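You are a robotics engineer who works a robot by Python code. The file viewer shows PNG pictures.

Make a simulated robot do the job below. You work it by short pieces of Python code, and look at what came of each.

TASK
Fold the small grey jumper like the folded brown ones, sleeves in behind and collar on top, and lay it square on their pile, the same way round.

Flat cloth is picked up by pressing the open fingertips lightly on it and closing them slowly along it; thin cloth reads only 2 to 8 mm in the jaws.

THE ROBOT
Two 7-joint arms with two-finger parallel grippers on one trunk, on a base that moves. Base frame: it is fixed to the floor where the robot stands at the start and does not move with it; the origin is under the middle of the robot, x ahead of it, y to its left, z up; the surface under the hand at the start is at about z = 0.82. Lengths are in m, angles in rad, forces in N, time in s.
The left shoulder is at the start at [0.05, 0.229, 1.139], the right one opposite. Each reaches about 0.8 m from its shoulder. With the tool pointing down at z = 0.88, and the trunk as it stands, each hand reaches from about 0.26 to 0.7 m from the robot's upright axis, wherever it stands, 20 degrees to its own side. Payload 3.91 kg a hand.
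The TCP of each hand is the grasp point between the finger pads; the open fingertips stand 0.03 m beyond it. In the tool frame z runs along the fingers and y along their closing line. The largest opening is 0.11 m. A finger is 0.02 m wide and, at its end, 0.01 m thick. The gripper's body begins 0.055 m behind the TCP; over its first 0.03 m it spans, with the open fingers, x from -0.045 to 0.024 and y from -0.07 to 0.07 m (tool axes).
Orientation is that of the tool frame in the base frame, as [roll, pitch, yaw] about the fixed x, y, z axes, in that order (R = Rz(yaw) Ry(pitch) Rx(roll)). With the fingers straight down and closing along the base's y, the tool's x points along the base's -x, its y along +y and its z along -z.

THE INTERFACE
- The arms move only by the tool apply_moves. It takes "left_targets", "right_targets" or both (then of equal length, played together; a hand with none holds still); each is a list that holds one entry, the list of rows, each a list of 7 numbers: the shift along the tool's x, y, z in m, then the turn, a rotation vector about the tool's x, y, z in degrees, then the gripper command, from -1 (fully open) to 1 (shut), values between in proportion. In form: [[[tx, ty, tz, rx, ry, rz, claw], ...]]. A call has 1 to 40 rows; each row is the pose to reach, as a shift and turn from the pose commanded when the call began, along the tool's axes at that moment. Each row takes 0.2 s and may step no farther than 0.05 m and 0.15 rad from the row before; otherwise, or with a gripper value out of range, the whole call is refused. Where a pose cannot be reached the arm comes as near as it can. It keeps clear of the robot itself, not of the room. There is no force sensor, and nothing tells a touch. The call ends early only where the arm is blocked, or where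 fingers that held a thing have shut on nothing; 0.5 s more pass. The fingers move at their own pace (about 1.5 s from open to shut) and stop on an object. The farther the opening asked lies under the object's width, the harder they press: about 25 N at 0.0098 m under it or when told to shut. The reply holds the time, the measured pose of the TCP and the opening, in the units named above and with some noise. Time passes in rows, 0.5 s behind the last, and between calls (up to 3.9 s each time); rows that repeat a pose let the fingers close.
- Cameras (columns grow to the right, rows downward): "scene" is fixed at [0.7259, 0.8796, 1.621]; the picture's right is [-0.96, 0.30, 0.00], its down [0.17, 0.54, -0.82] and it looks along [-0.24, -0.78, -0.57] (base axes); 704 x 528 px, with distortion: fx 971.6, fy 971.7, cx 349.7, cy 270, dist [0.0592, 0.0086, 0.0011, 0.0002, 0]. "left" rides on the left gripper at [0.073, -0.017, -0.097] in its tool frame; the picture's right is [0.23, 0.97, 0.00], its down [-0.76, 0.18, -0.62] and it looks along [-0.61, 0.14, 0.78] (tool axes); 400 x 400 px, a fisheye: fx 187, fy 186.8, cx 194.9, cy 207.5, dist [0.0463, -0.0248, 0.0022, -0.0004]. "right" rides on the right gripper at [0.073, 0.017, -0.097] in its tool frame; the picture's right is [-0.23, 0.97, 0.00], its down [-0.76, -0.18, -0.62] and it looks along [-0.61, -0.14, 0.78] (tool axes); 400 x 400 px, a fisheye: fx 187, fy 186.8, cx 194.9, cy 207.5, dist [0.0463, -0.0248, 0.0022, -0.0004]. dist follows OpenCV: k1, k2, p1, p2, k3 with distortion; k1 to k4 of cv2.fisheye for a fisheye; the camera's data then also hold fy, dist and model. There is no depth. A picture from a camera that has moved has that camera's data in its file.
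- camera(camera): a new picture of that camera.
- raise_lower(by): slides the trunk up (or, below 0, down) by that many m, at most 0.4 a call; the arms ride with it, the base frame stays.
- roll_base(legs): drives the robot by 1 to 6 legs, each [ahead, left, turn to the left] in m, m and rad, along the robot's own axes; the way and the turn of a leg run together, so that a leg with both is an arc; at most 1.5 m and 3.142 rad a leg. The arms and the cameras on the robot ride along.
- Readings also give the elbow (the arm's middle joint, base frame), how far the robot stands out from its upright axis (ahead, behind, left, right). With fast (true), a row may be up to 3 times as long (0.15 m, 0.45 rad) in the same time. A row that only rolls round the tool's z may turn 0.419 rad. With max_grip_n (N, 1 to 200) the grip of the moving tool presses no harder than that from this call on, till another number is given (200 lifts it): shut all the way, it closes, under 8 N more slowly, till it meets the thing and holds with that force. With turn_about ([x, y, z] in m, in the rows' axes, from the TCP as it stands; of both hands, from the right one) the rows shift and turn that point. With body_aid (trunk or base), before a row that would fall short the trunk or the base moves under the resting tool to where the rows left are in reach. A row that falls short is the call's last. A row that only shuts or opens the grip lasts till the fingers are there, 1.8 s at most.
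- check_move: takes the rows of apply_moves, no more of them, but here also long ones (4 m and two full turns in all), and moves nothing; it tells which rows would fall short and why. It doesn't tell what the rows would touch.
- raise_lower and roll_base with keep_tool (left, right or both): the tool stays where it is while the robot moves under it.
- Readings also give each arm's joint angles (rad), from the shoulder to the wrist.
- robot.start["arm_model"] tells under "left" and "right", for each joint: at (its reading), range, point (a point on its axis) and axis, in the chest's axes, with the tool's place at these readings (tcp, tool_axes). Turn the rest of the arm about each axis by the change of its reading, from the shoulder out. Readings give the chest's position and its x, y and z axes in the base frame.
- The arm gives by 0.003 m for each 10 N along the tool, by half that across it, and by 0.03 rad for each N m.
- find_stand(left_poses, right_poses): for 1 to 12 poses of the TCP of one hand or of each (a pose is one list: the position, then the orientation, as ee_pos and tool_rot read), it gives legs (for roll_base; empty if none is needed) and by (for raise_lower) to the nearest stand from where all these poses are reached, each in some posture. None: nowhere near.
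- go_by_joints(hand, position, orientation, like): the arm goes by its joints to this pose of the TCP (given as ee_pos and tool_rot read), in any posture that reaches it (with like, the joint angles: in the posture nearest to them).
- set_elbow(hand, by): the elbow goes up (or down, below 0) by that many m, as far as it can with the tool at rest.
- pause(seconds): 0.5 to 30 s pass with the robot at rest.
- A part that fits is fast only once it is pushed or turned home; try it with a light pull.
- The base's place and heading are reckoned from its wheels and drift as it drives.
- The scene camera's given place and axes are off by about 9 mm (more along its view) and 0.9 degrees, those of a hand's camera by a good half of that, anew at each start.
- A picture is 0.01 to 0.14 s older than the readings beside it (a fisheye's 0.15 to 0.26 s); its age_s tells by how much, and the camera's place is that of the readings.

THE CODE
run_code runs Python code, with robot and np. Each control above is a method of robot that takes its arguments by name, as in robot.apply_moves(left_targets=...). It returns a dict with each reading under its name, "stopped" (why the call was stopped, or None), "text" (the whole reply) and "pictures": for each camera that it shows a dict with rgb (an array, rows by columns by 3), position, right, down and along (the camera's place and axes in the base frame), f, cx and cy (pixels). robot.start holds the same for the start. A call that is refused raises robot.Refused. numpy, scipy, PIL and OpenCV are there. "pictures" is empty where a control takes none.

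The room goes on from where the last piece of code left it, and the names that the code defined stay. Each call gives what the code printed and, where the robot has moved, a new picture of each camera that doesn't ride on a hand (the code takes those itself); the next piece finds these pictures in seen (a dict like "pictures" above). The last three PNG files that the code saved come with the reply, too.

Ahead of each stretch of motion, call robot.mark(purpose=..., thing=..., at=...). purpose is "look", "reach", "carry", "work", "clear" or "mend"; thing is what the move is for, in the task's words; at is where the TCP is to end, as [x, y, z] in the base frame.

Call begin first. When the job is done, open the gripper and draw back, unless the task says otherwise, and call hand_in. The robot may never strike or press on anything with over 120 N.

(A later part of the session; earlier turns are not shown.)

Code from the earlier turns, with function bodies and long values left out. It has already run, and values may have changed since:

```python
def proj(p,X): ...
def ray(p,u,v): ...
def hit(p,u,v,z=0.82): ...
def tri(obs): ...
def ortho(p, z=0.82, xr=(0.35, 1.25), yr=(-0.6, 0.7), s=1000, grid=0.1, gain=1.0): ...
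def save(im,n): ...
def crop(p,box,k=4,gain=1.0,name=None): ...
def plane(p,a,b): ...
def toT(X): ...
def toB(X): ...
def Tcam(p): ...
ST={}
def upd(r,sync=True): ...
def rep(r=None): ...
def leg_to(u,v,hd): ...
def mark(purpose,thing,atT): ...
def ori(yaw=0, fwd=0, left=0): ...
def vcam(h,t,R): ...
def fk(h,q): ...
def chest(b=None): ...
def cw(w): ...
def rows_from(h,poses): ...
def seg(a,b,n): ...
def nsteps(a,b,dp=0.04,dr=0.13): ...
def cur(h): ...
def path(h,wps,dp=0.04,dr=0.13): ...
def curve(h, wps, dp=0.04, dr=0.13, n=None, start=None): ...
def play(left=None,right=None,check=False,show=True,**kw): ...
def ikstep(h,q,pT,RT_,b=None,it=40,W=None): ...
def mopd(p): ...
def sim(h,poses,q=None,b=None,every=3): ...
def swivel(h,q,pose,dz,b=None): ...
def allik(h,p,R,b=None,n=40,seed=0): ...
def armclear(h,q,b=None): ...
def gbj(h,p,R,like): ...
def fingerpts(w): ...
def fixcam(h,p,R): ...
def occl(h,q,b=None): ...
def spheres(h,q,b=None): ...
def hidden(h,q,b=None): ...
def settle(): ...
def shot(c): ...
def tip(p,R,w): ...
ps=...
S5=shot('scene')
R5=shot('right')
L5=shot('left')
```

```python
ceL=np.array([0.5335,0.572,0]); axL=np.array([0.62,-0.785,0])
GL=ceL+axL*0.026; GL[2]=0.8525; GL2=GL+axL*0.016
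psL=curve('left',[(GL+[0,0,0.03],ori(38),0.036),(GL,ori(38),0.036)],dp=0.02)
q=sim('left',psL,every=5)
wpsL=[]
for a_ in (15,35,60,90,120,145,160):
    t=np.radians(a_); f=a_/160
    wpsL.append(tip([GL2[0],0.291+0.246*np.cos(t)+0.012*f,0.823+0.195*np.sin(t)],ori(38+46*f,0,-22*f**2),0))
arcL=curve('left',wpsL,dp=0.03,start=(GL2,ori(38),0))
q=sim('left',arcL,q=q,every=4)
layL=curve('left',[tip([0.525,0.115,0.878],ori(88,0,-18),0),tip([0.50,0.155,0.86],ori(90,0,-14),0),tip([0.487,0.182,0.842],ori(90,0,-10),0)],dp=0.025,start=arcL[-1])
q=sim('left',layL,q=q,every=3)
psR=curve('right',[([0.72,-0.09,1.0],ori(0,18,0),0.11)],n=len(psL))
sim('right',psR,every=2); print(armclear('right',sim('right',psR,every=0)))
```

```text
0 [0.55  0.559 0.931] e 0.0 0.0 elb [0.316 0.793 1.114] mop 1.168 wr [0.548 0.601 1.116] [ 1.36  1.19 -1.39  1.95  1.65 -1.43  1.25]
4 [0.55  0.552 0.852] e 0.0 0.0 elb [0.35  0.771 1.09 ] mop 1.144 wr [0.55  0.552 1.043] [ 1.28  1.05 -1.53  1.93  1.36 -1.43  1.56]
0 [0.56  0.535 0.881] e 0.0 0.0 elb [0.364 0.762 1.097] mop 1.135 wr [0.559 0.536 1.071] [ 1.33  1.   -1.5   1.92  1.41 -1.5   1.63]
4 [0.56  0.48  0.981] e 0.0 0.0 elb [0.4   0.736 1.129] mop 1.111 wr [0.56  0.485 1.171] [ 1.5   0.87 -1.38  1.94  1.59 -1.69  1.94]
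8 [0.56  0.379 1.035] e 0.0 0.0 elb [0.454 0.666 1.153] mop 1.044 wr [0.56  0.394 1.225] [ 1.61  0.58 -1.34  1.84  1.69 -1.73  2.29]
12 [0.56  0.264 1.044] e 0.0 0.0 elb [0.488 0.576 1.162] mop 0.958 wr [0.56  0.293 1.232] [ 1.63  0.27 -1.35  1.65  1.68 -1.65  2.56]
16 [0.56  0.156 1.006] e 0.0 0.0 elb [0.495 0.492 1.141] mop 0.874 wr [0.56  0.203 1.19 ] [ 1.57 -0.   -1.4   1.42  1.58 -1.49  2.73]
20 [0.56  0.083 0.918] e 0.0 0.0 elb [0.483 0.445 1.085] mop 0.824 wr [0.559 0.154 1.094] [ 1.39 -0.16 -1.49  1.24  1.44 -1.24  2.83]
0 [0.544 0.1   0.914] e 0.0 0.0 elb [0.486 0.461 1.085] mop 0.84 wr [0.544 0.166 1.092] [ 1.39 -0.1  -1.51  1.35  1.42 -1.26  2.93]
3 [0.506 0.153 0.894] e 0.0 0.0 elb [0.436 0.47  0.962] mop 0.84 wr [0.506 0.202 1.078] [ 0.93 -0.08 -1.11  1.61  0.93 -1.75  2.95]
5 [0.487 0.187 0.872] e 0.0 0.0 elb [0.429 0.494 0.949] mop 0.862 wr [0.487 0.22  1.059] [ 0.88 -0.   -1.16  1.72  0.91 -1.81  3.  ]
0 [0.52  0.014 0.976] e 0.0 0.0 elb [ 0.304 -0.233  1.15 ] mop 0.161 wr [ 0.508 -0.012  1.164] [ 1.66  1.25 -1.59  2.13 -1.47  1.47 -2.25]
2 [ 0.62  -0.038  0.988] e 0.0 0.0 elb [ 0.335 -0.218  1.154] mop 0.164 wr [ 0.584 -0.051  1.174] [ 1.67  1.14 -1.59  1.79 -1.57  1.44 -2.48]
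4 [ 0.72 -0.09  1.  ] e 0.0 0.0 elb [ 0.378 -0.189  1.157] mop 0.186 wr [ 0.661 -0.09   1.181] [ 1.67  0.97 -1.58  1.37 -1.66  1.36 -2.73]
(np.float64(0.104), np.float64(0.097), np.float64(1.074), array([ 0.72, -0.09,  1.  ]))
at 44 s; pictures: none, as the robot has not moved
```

```python
mark('reach','left sleeve of the grey jumper',GL)
GL[2]=0.8535
psL=curve('left',[(GL+[0,0,0.03],ori(38),0.036),(GL,ori(38),0.036)],n=9)
psR=curve('right',[([0.72,-0.09,1.0],ori(0,18,0),0.11)],n=9)
play(left=psL,right=psR); settle()
L6=shot('left');R6=shot('right')
crop(L6,(100,100,300,260),5,1.3,'c1.png'); crop(R6,(0,0,400,400),2,1.4,'c2.png')
save(ortho(R6,0.866,(0.72,1.05),(-0.27,0.06),2500,0.02,1.7),'o_right.png')
```

```text
["left joints allow a turn about the tool's z of: [4.538, -1.396]", "right joints allow a turn about the tool's z of: [5.76, -0.175]"]
t 46.7 stopped None
left pos [0.55  0.551 0.854] err mm [ 0.  -0.7  0.1] rot err [-0.5  0.1 -0.2] z-axis [-0.   -0.01 -1.  ] w 0.0362 elbow [0.349 0.772 1.087] q [1.26, 1.047, -1.501, 1.934, 1.36, -1.433, 1.55]
right pos [ 0.72  -0.089  1.   ] err mm [ 0.4  0.5 -0.3] rot err [0.3 0.3 0.2] z-axis [ 0.3   0.01 -0.95] w 0.11 elbow [ 0.379 -0.188  1.161] q [1.688, 0.963, -1.616, 1.36, -1.632, 1.347, -2.735]
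base [0.134 0.283] 0.2 chest z 1.1386 out [0.61, 0.3, 0.55, 0.53]
at 47 s; pictures: scene, c1.png, c2.png, o_right.png
```

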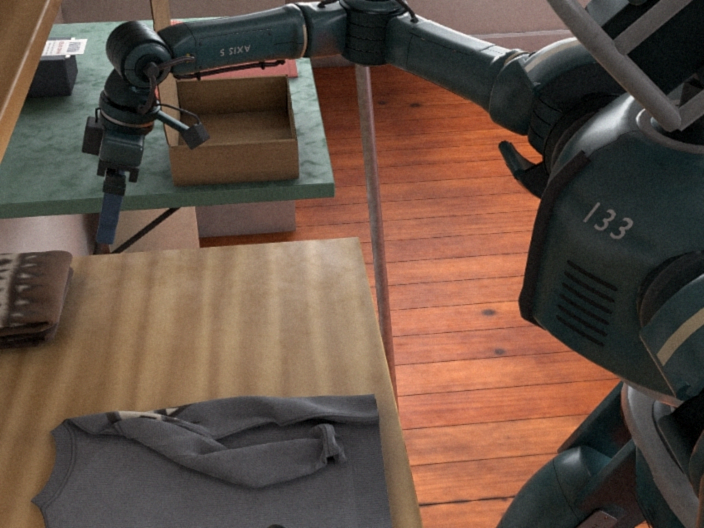

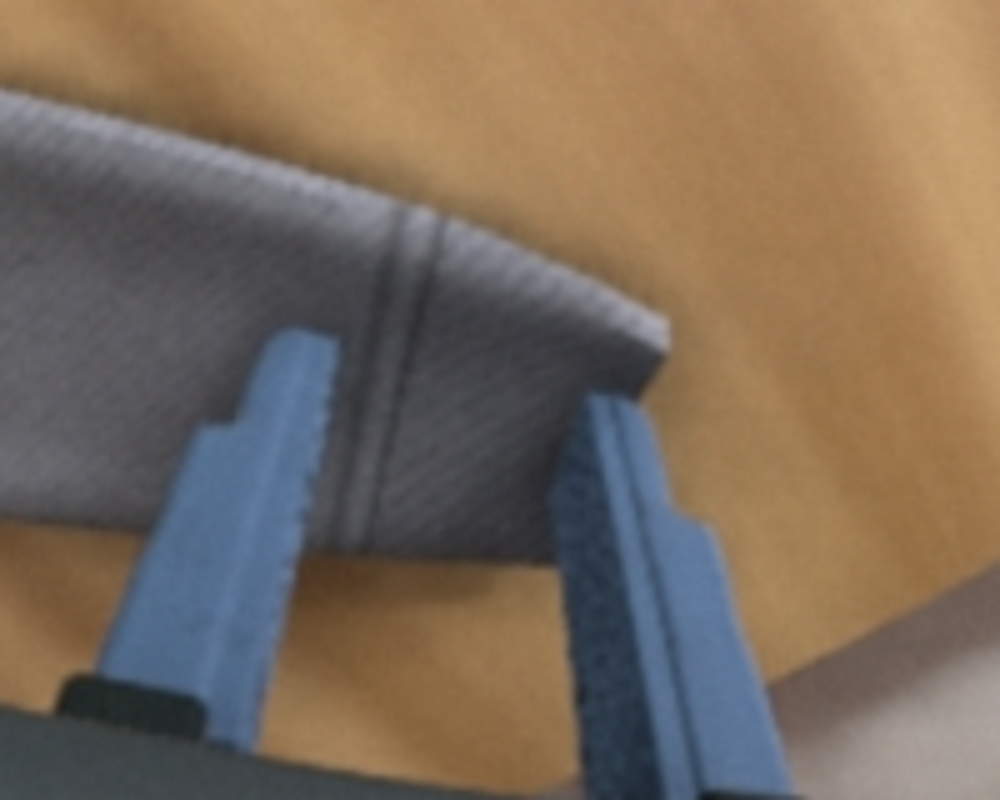

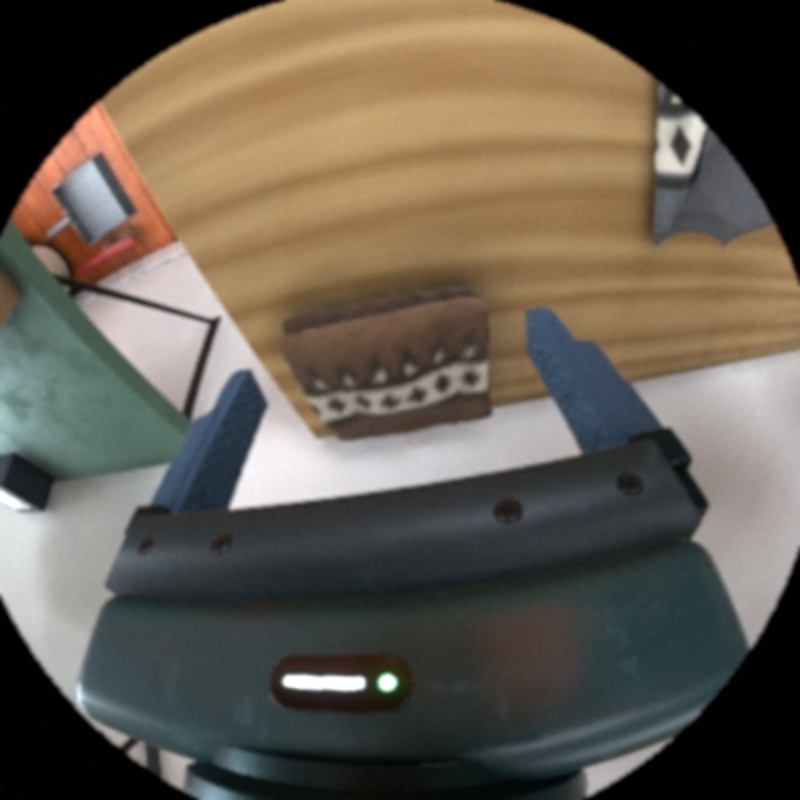

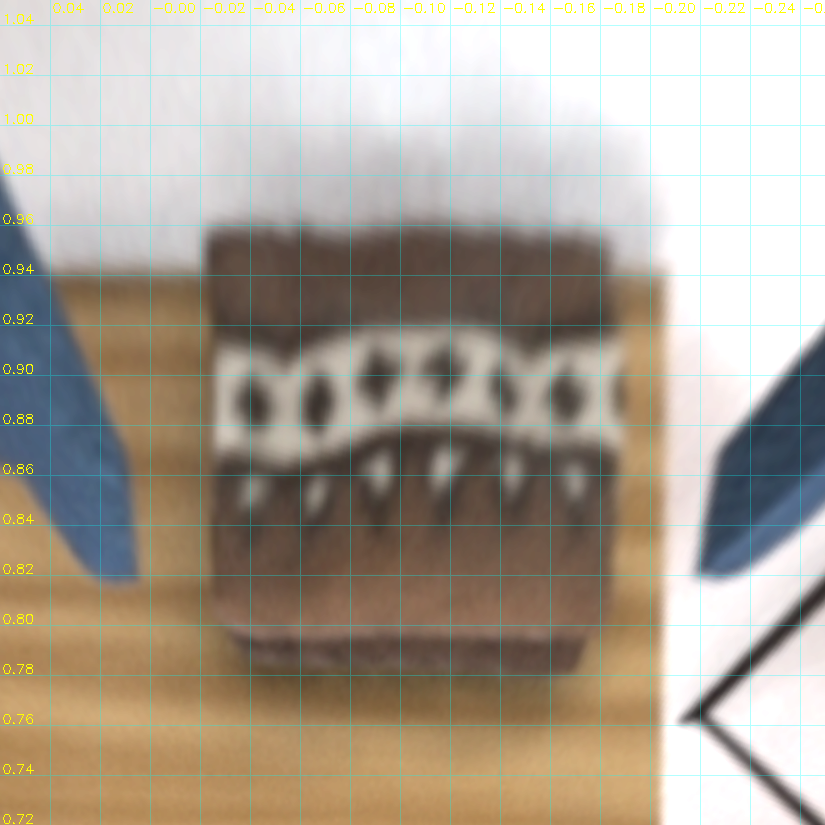

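```python
def press(h,poses_fn,z0,step=0.0015,want=0.0018,zmin=None):
    z=z0
    while True:
        play(**{h:[poses_fn(z)]},show=False); e=ST[h+'_m'][0][2]-ST[h][0][2]; print(h,'z',round(z,4),'give',round(e*1000,1))
        if e>=want-0.0004 or z-step<zmin: return z
        z-=step if e>0.0006 else step*1.5
z=press('left',lambda z:(np.r_[GL[:2],z],ori(38),0.036),0.851,zmin=0.845)
G1=np.r_[GL[:2],z]; G2=G1+axL*0.017
play(left=seg((G1,ori(38),0.036),(G2,ori(38),0.0),7)+[(G2,ori(38),0.0)]); settle()
L6=shot('left');crop(L6,(100,100,300,260),5,1.3,'c1.png')
```

```text
["left joints allow a turn about the tool's z of: [4.538, -1.396]"]
left z 0.851 give 0.9
["left joints allow a turn about the tool's z of: [4.538, -1.396]"]
left z 0.8495 give 2.0
["left joints allow a turn about the tool's z of: [4.538, -1.396]"]
t 49.6 stopped None
left pos [0.56  0.538 0.851] err mm [-0.1 -0.1  1.9] rot err [-0.3  0.4 -0.1] z-axis [-0.01 -0.01 -1.  ] w 0.0034 elbow [0.364 0.761 1.087] q [1.285, 0.99, -1.531, 1.888, 1.367, -1.431, 1.569]
right pos [ 0.719 -0.09   1.   ] err mm [-0.6  0.2  0.4] rot err [0.3 0.1 0.1] z-axis [ 0.31  0.01 -0.95] w 0.11 elbow [ 0.378 -0.19   1.161] q [1.689, 0.967, -1.618, 1.365, -1.634, 1.346, -2.731]
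base [0.134 0.283] 0.2 chest z 1.1388 out [0.61, 0.3, 0.54, 0.53]
at 50 s; pictures: scene, c1.png
```

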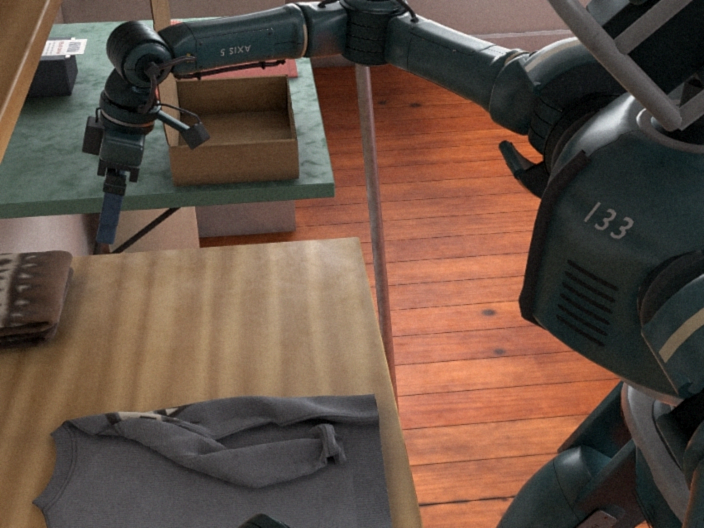

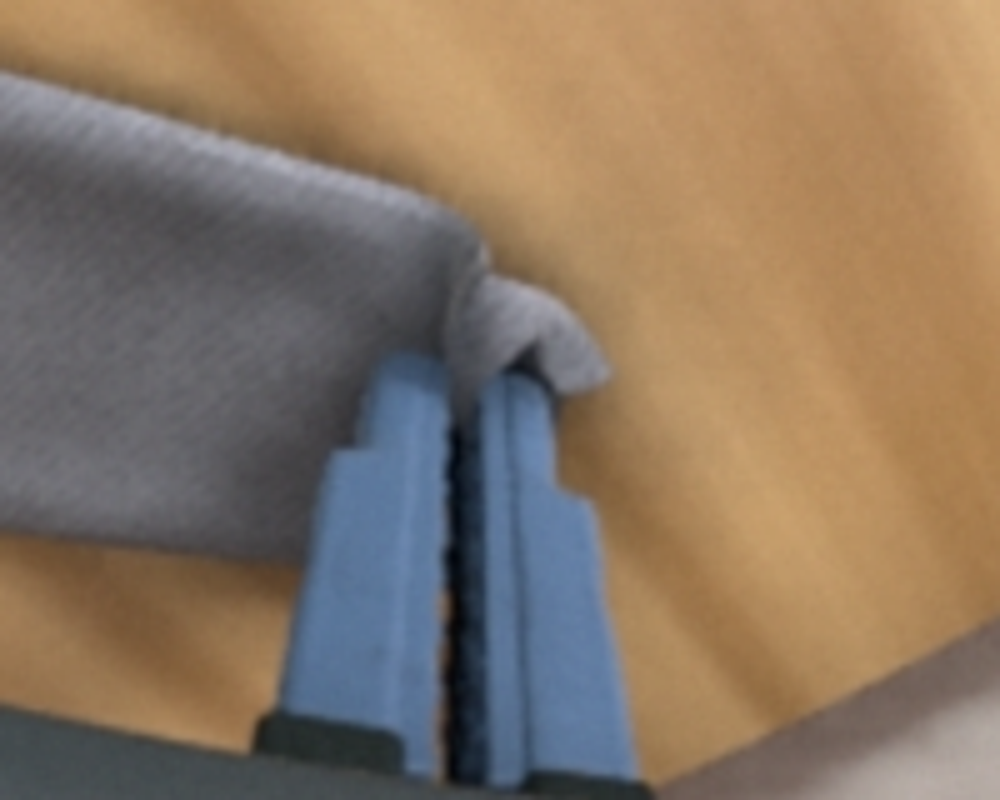

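```python
wpsL=[]
for a_ in (15,35,60,90,120,145,160):
    t=np.radians(a_); f=a_/160
    wpsL.append(tip([0.558,0.292+0.244*np.cos(t)+0.014*f,0.822+0.195*np.sin(t)],ori(38+32*f,0,-20*f**2),0))
arcL=curve('left',wpsL,dp=0.03); sim('left',arcL,every=7)
mark('work','left sleeve of the grey jumper',arcL[-1][0])
play(left=arcL); settle()
L6=shot('left');R6=shot('right');S6=shot('scene')
crop(L6,(0,0,400,400),2,1.3,'c1.png'); crop(R6,(280,20,400,160),6,1.4,'c2.png')
save(ortho(S6,0.830,(0.38,0.85),(0.0,0.36),2000,0.02,1.5),'o_scene.png')
```

```text
0 [0.559 0.535 0.878] e 0.0 0.0 elb [0.364 0.762 1.096] mop 1.135 wr [0.559 0.535 1.068] [ 1.33  1.   -1.5   1.93  1.4  -1.49  1.62]
7 [0.558 0.409 1.025] e 0.0 0.0 elb [0.44  0.688 1.149] mop 1.065 wr [0.558 0.42  1.215] [ 1.59  0.66 -1.35  1.88  1.68 -1.73  2.11]
14 [0.558 0.211 1.029] e 0.0 0.0 elb [0.494 0.532 1.156] mop 0.915 wr [0.558 0.245 1.216] [ 1.61  0.13 -1.38  1.54  1.64 -1.6   2.48]
20 [0.558 0.087 0.917] e 0.0 0.0 elb [0.483 0.443 1.089] mop 0.822 wr [0.558 0.152 1.095] [ 1.4  -0.16 -1.5   1.23  1.45 -1.26  2.6 ]
["left joints allow a turn about the tool's z of: [5.585, -0.349]"]
t 54.8 stopped None
left pos [0.558 0.087 0.919] err mm [ 0.2 -0.3  1.7] rot err [-0.5 -0.1 -0.1] z-axis [ 0.   -0.35 -0.94] w 0.0034 elbow [0.483 0.445 1.085] q [1.395, -0.159, -1.485, 1.243, 1.435, -1.271, 2.597]
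right pos [ 0.72 -0.09  1.  ] err mm [-0.3  0.3  0.3] rot err [0.3 0.2 0.1] z-axis [ 0.31  0.01 -0.95] w 0.11 elbow [ 0.378 -0.189  1.159] q [1.693, 0.967, -1.616, 1.363, -1.634, 1.351, -2.731]
base [0.134 0.283] 0.2 chest z 1.137 out [0.61, 0.3, 0.3, 0.53]
at 55 s; pictures: scene, c1.png, c2.png, o_scene.png
```

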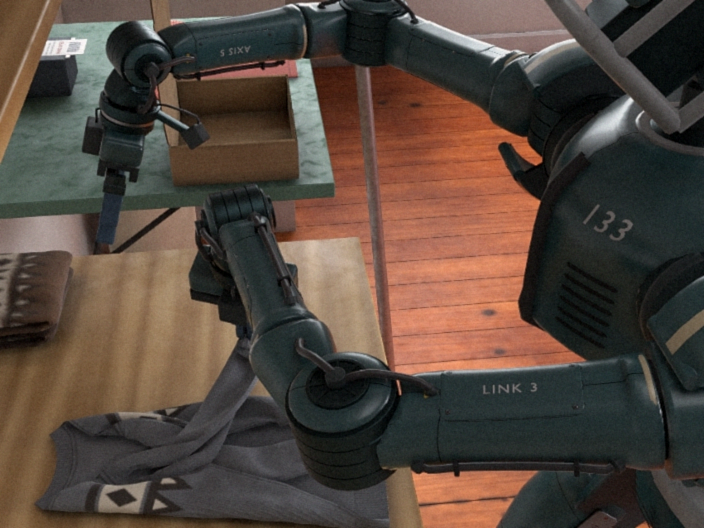

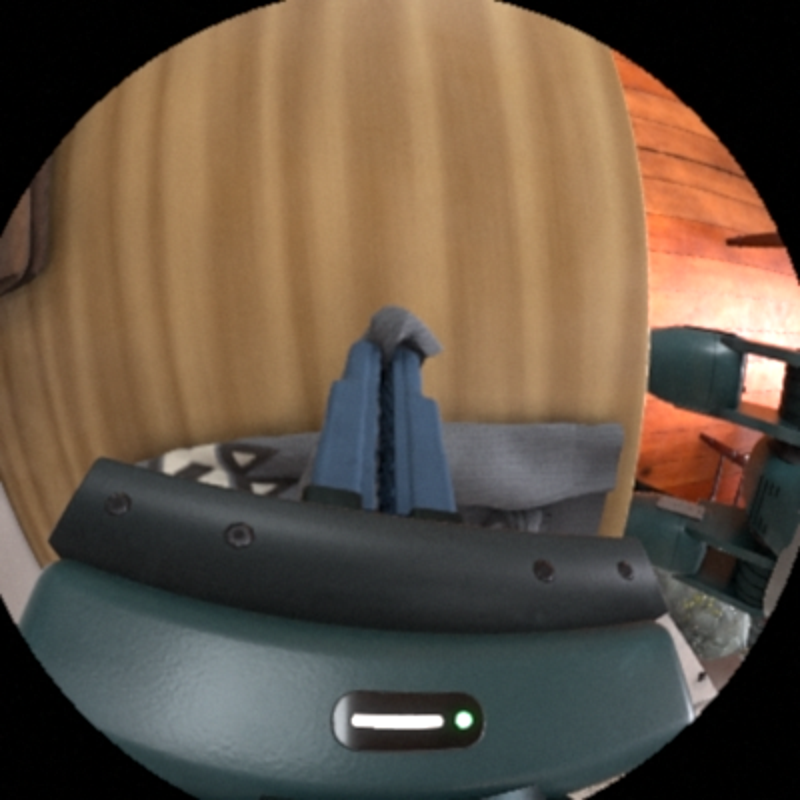

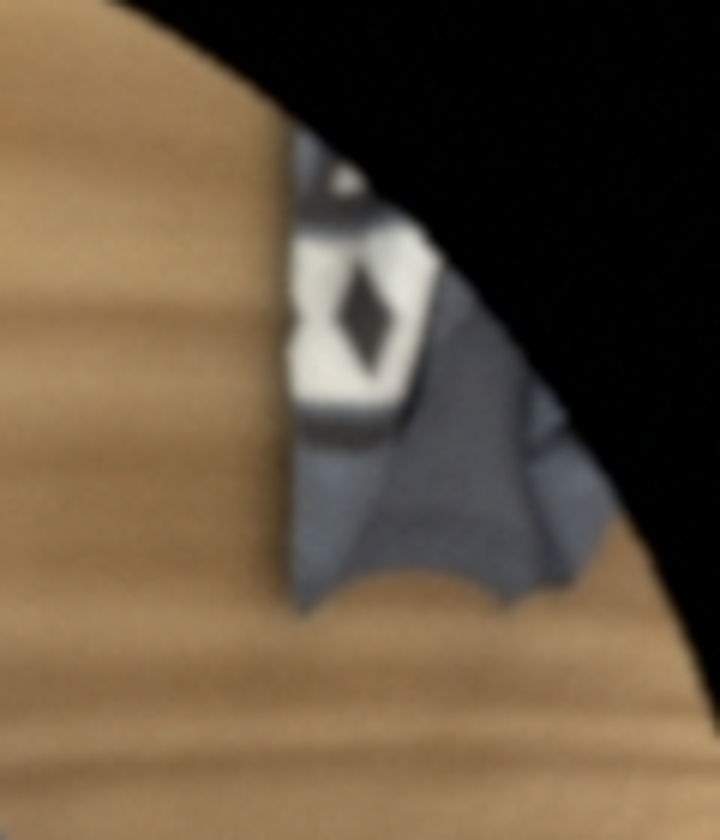

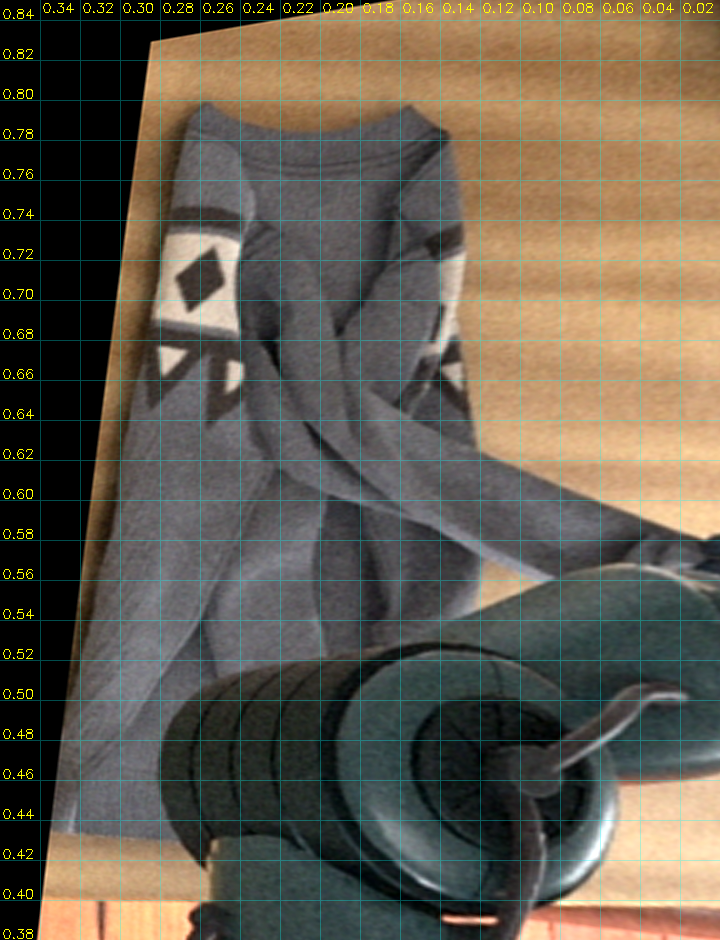

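```python
ps=curve('left',[tip([0.595,0.055,0.884],ori(66,4,-26),0),tip([0.615,0.028,0.874],ori(62,8,-32),0)],dp=0.015); sim('left',ps,every=3)
mark('work','left sleeve of the grey jumper',ps[-1][0])
play(left=ps); settle()
S6=shot('scene')
save(ortho(S6,0.830,(0.38,0.85),(0.0,0.36),2000,0.02,1.5),'o_scene.png')
```

```text
0 [0.572 0.082 0.916] e 0.0 0.0 elb [0.482 0.441 1.083] mop 0.821 wr [0.567 0.153 1.092] [ 1.39 -0.17 -1.48  1.2   1.42 -1.23  2.54]
3 [0.604 0.055 0.905] e 0.0 0.0 elb [0.477 0.429 1.071] mop 0.807 wr [0.584 0.148 1.07 ] [ 1.34 -0.21 -1.48  1.08  1.36 -1.06  2.37]
4 [0.611 0.044 0.899] e 0.0 0.0 elb [0.473 0.423 1.065] mop 0.8 wr [0.586 0.144 1.059] [ 1.32 -0.23 -1.48  1.04  1.34 -0.99  2.32]
["left joints allow a turn about the tool's z of: [5.236, -0.698]"]
t 56.7 stopped None
left pos [0.612 0.043 0.902] err mm [ 0.7 -1.1  2.5] rot err [-0.1  0.1  0.1] z-axis [ 0.13 -0.53 -0.84] w 0.0033 elbow [0.473 0.422 1.068] q [1.321, -0.234, -1.484, 1.028, 1.339, -0.991, 2.32]
right pos [ 0.72 -0.09  1.  ] err mm [-0.3  0.1  0.3] rot err [0.3 0.1 0.1] z-axis [ 0.31  0.01 -0.95] w 0.11 elbow [ 0.378 -0.19   1.161] q [1.689, 0.967, -1.618, 1.365, -1.634, 1.346, -2.731]
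base [0.134 0.283] 0.2 chest z 1.139 out [0.61, 0.3, 0.3, 0.53]
at 57 s; pictures: scene, o_scene.png
```

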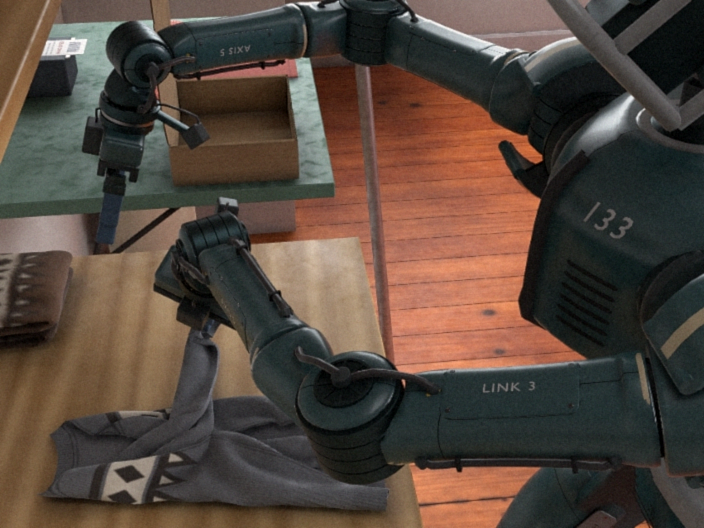

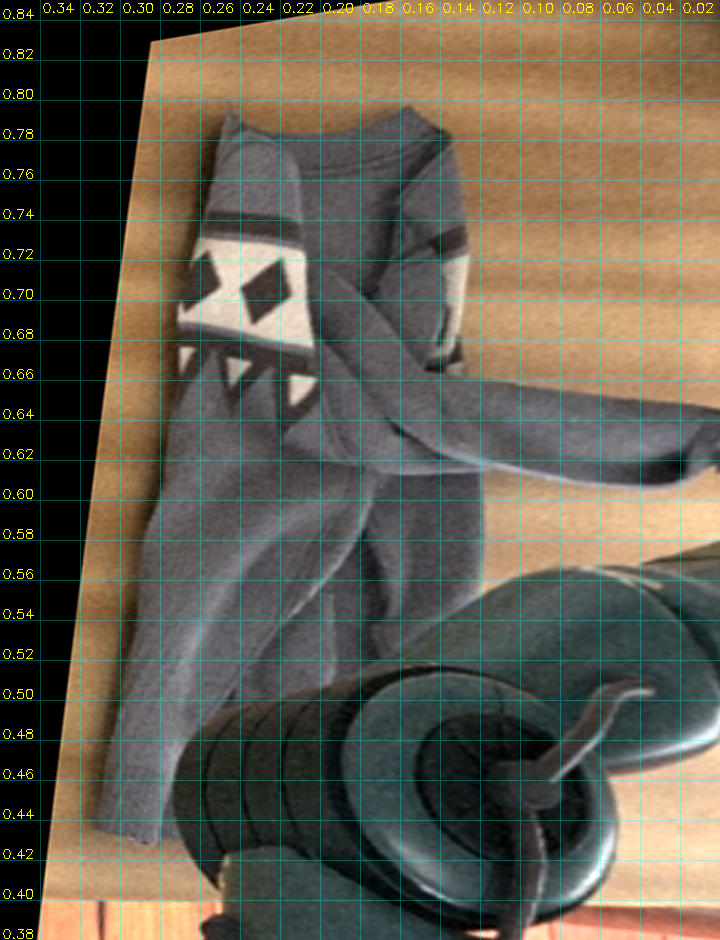

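```python
back=[tip([0.595,0.10,0.945],ori(62,4,-22),0),tip([0.575,0.20,1.01],ori(58,0,-12),0),tip([0.562,0.31,1.04],ori(52,0,-5),0),tip([0.558,0.42,1.015],ori(46,0,0),0),tip([0.558,0.475,0.975],ori(42,0,0),0)]
ps=curve('left',back,dp=0.035); sim('left',ps,every=5)
mark('mend','left sleeve of the grey jumper',ps[-1][0])
play(left=ps); settle()
S6=shot('scene');L6=shot('left');R6=shot('right')
crop(L6,(0,0,400,400),2,1.3,'c1.png'); crop(R6,(280,20,400,160),6,1.4,'c2.png')
save(ortho(S6,0.830,(0.38,0.85),(0.0,0.36),2000,0.02,1.5),'o_scene.png')
```

```text
0 [0.605 0.065 0.925] e 0.0 0.0 elb [0.481 0.438 1.083] mop 0.817 wr [0.584 0.156 1.091] [ 1.38 -0.18 -1.47  1.13  1.37 -1.1   2.36]
5 [0.577 0.193 1.033] e 0.0 0.0 elb [0.495 0.519 1.154] mop 0.902 wr [0.575 0.237 1.218] [ 1.61  0.08 -1.36  1.44  1.62 -1.55  2.39]
10 [0.56  0.355 1.065] e 0.0 0.0 elb [0.466 0.639 1.171] mop 1.018 wr [0.56  0.365 1.255] [ 1.67  0.48 -1.32  1.76  1.73 -1.79  2.18]
14 [0.558 0.475 1.005] e 0.0 0.0 elb [0.407 0.729 1.138] mop 1.104 wr [0.558 0.475 1.195] [ 1.55  0.83 -1.36  1.93  1.63 -1.76  1.84]
["left joints allow a turn about the tool's z of: [4.712, -1.047]"]
t 60.7 stopped None
left pos [0.558 0.475 1.005] err mm [-0.1  0.2 -0.2] rot err [-0.3  0.1 -0.1] z-axis [-0.   -0.01 -1.  ] w 0.0033 elbow [0.405 0.731 1.152] q [1.614, 0.843, -1.443, 1.934, 1.66, -1.705, 1.827]
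right pos [ 0.72 -0.09  1.  ] err mm [-0.4  0.   0.2] rot err [0.3 0.2 0.1] z-axis [ 0.31  0.01 -0.95] w 0.11 elbow [ 0.378 -0.19   1.161] q [1.688, 0.967, -1.618, 1.365, -1.634, 1.346, -2.731]
base [0.134 0.283] 0.2 chest z 1.1392 out [0.61, 0.3, 0.51, 0.53]
at 61 s; pictures: scene, c1.png, c2.png, o_scene.png
```

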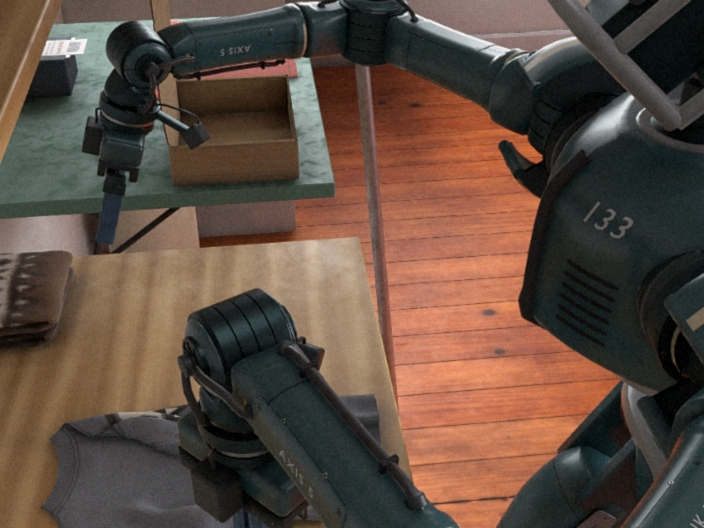

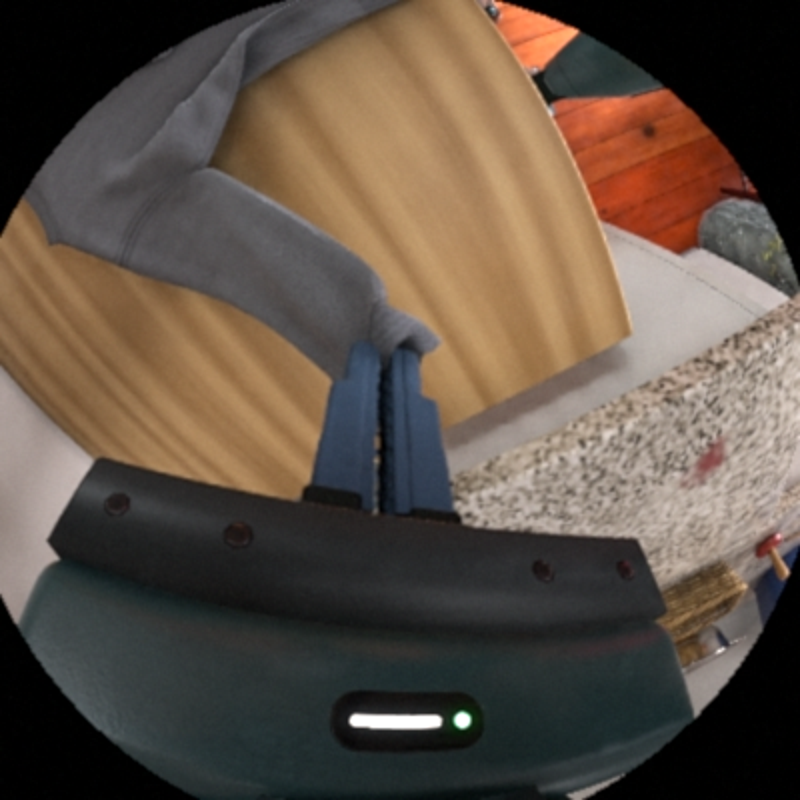

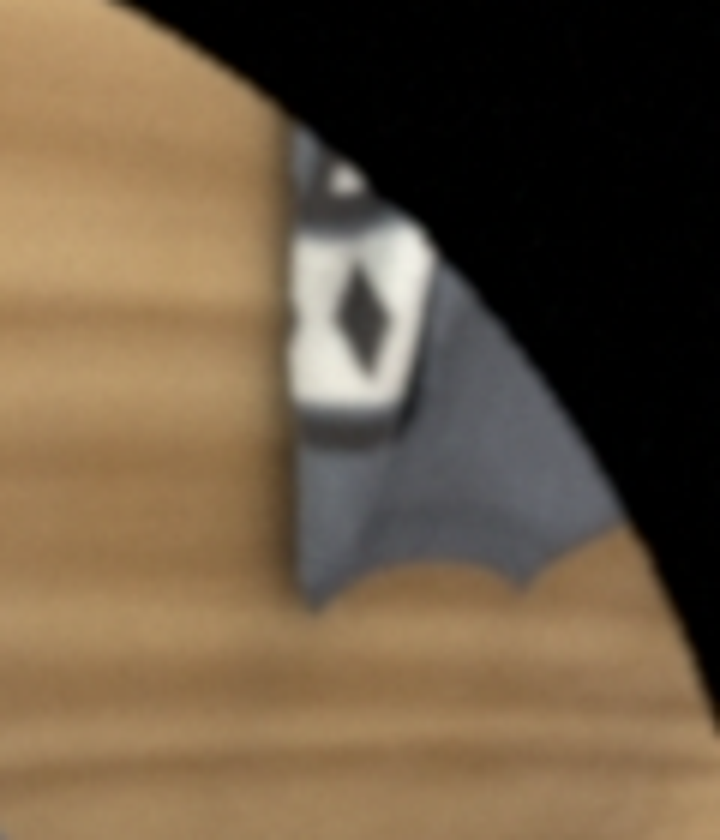

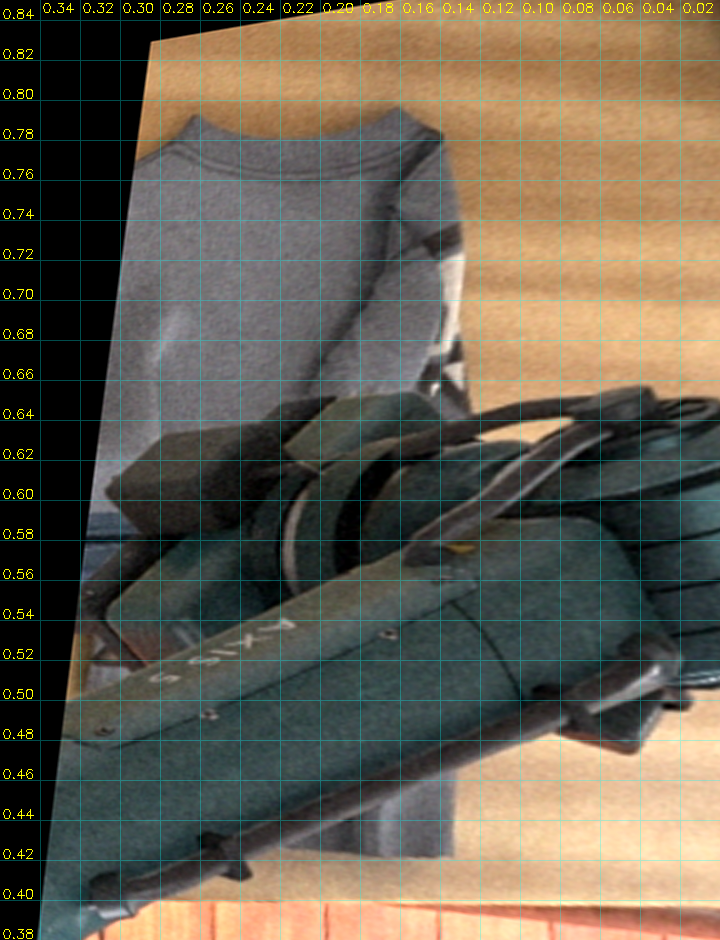

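```python
fw=[tip([0.585,0.385,1.02],ori(46,0,-3),0),tip([0.63,0.265,1.015],ori(48,5,-10),0),tip([0.672,0.155,0.955],ori(48,10,-22),0),tip([0.69,0.09,0.888],ori(48,15,-30),0)]
ps=curve('left',fw,dp=0.03); sim('left',ps,every=5)
mark('work','left sleeve of the grey jumper',ps[-1][0])
play(left=ps); settle()
S6=shot('scene');L6=shot('left');R6=shot('right')
crop(R6,(280,20,400,160),6,1.4,'c2.png')
save(ortho(S6,0.830,(0.38,0.85),(0.0,0.36),2000,0.02,1.5),'o_scene.png')
```

```text
0 [0.564 0.453 1.022] e 0.0 0.0 elb [0.42  0.714 1.159] mop 1.09 wr [0.564 0.456 1.212] [ 1.64  0.77 -1.43  1.89  1.69 -1.73  1.88]
5 [0.607 0.325 1.048] e 0.0 0.0 elb [0.475 0.615 1.175] mop 0.996 wr [0.598 0.348 1.237] [ 1.68  0.4  -1.41  1.59  1.68 -1.65  2.03]
10 [0.655 0.201 1.011] e 0.0 0.0 elb [0.495 0.525 1.147] mop 0.907 wr [0.628 0.259 1.19 ] [ 1.59  0.1  -1.43  1.28  1.53 -1.38  2.01]
15 [0.683 0.105 0.913] e 0.0 0.0 elb [0.485 0.459 1.081] mop 0.838 wr [0.636 0.199 1.071] [ 1.37 -0.11 -1.49  1.01  1.35 -0.97  1.95]
["left joints allow a turn about the tool's z of: [4.887, -1.047]"]
t 64.9 stopped None
left pos [0.683 0.104 0.915] err mm [ 0.6 -0.3  2.4] rot err [ 0.   0.1 -0.1] z-axis [ 0.25 -0.49 -0.83] w 0.0033 elbow [0.485 0.458 1.082] q [1.377, -0.113, -1.485, 1.005, 1.351, -0.972, 1.946]
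right pos [ 0.72 -0.09  1.  ] err mm [-0.4  0.2  0.3] rot err [0.3 0.2 0.1] z-axis [ 0.31  0.01 -0.95] w 0.11 elbow [ 0.378 -0.19   1.161] q [1.688, 0.967, -1.618, 1.365, -1.635, 1.346, -2.731]
base [0.134 0.283] 0.2 chest z 1.1395 out [0.61, 0.3, 0.3, 0.53]
at 65 s; pictures: scene, c2.png, o_scene.png
```

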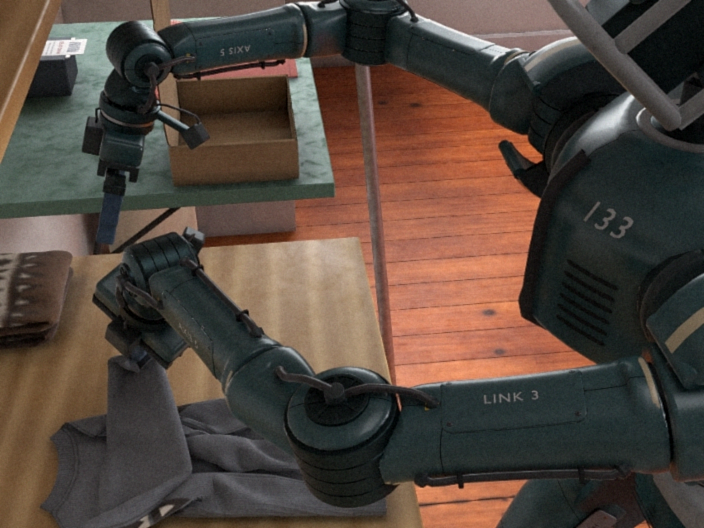

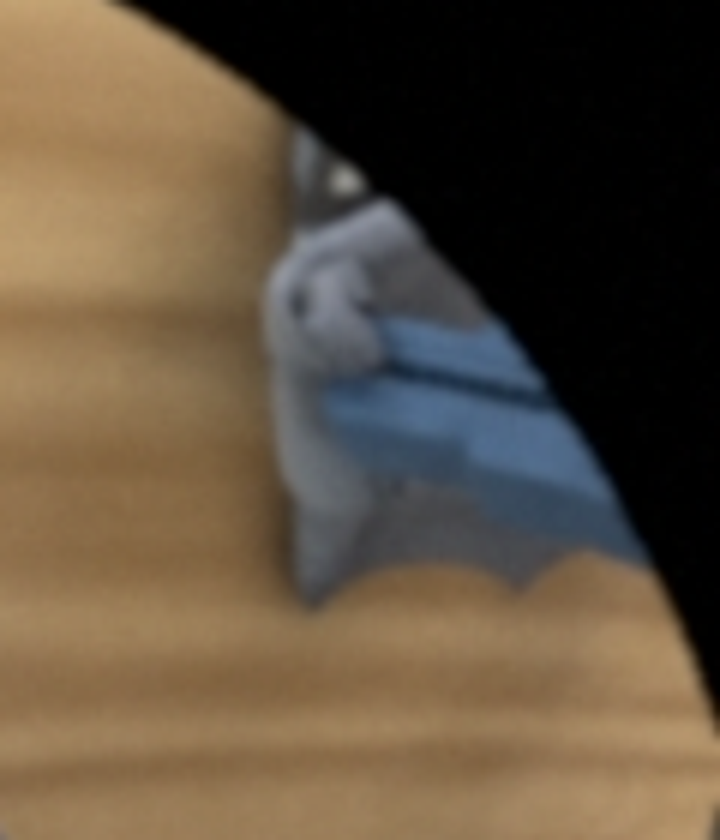

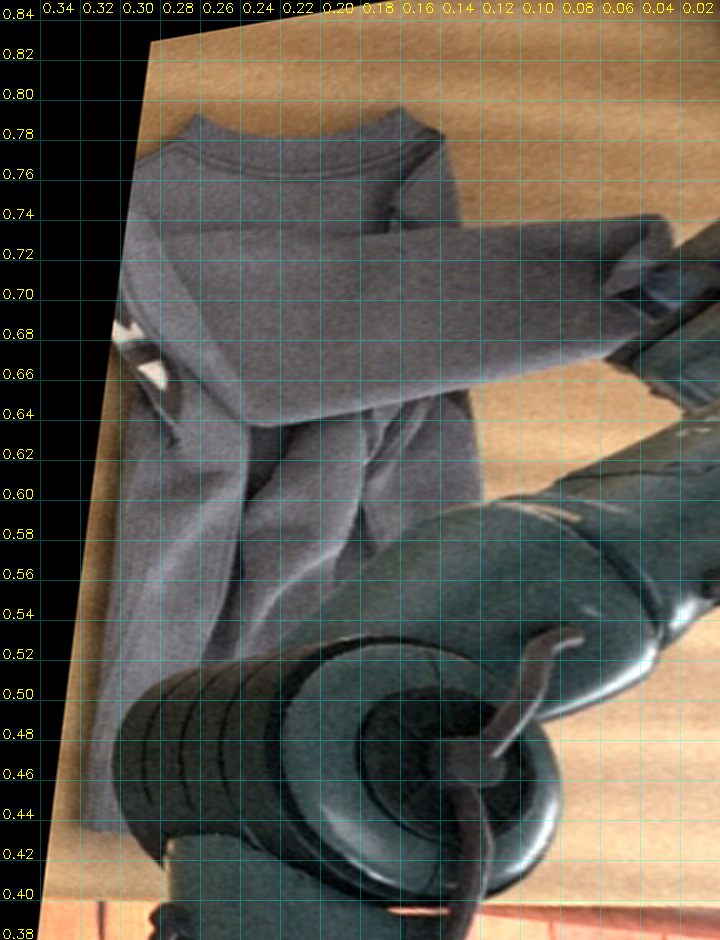

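```python
ps=curve('left',[tip([0.665,0.07,0.886],ori(52,12,-30),0),tip([0.63,0.064,0.884],ori(56,9,-29),0)],dp=0.02)
mark('work','left sleeve of the grey jumper',ps[-1][0])
play(left=ps); settle()
S6=shot('scene');R6=shot('right')
crop(R6,(280,20,400,160),6,1.4,'c2.png')
save(ortho(S6,0.830,(0.38,0.85),(0.0,0.36),2000,0.02,1.5),'o_scene.png')
```

```text
["left joints allow a turn about the tool's z of: [5.236, -0.873]"]
t 66.8 stopped None
left pos [0.626 0.078 0.912] err mm [ 0.8 -0.2  2.3] rot err [-0.2 -0.1 -0. ] z-axis [ 0.15 -0.49 -0.86] w 0.0033 elbow [0.482 0.449 1.08 ] q [1.37, -0.145, -1.503, 1.11, 1.365, -1.035, 2.218]
right pos [ 0.72 -0.09  1.  ] err mm [-0.4  0.2  0.3] rot err [0.3 0.2 0.1] z-axis [ 0.31  0.01 -0.95] w 0.11 elbow [ 0.378 -0.19   1.161] q [1.688, 0.967, -1.618, 1.365, -1.634, 1.346, -2.731]
base [0.134 0.283] 0.2 chest z 1.1392 out [0.61, 0.3, 0.3, 0.53]
at 67 s; pictures: scene, c2.png, o_scene.png
```

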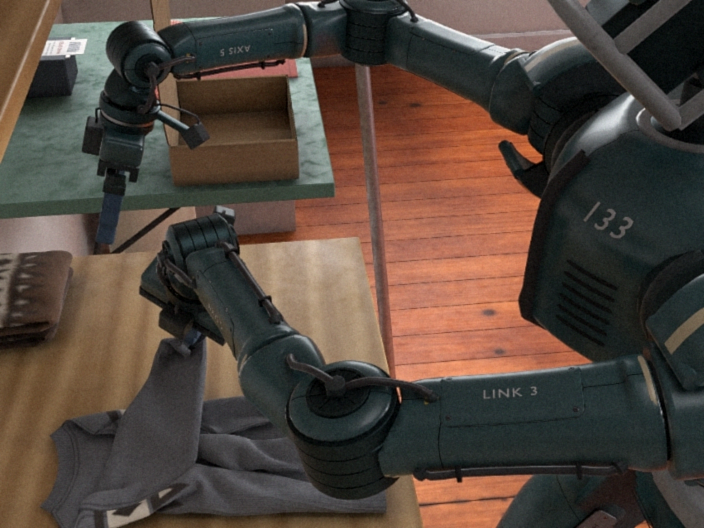

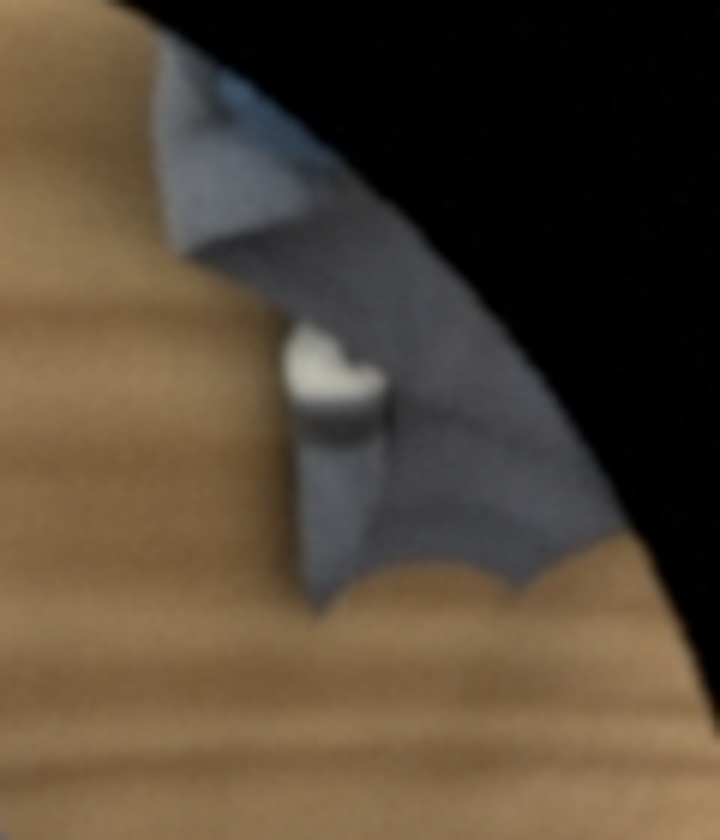

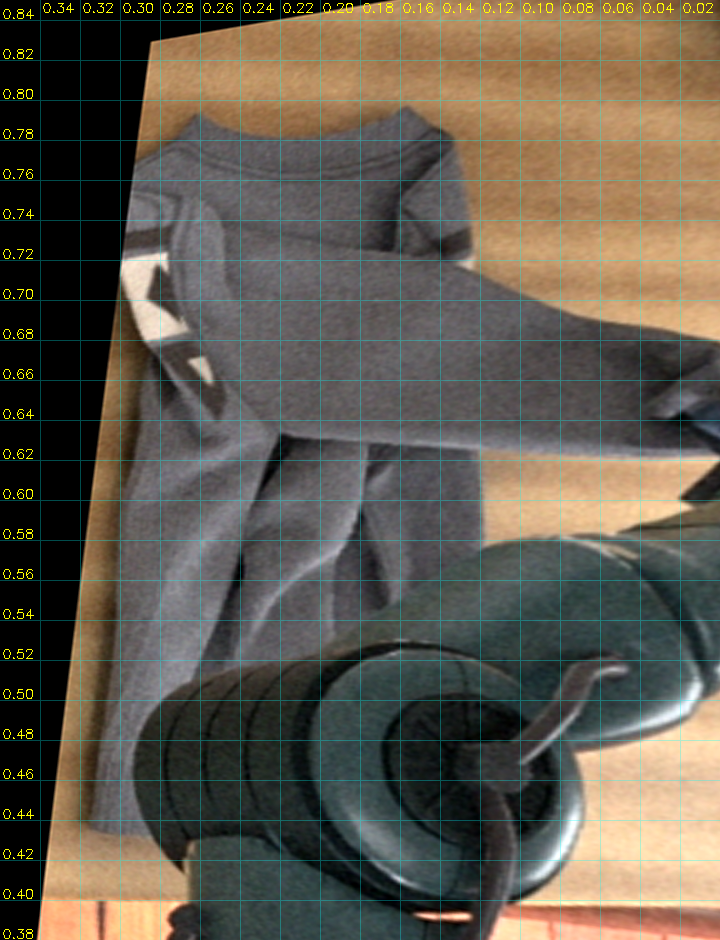

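```python
ps=curve('left',[tip([0.595,0.068,0.883],ori(60,5,-27),0),tip([0.56,0.09,0.88],ori(64,2,-24),0)],dp=0.02)
play(left=ps); settle()
S6=shot('scene');R6=shot('right')
crop(R6,(280,20,400,160),6,1.4,'c2.png')
save(ortho(S6,0.830,(0.38,0.85),(0.0,0.36),2000,0.02,1.5),'o_scene.png')
```

```text
["left joints allow a turn about the tool's z of: [5.411, -0.524]"]
t 68.7 stopped None
left pos [0.56  0.102 0.909] err mm [ 0.7 -0.6  1.8] rot err [-0.3 -0.2 -0. ] z-axis [ 0.04 -0.41 -0.91] w 0.0033 elbow [0.486 0.474 1.076] q [1.358, -0.065, -1.501, 1.363, 1.375, -1.183, 2.524]
right pos [ 0.72 -0.09  1.  ] err mm [-0.3  0.1  0.2] rot err [0.3 0.2 0.1] z-axis [ 0.31  0.01 -0.95] w 0.11 elbow [ 0.378 -0.19   1.161] q [1.688, 0.967, -1.618, 1.365, -1.634, 1.346, -2.731]
base [0.134 0.283] 0.2 chest z 1.1392 out [0.61, 0.3, 0.3, 0.53]
at 69 s; pictures: scene, c2.png, o_scene.png
```

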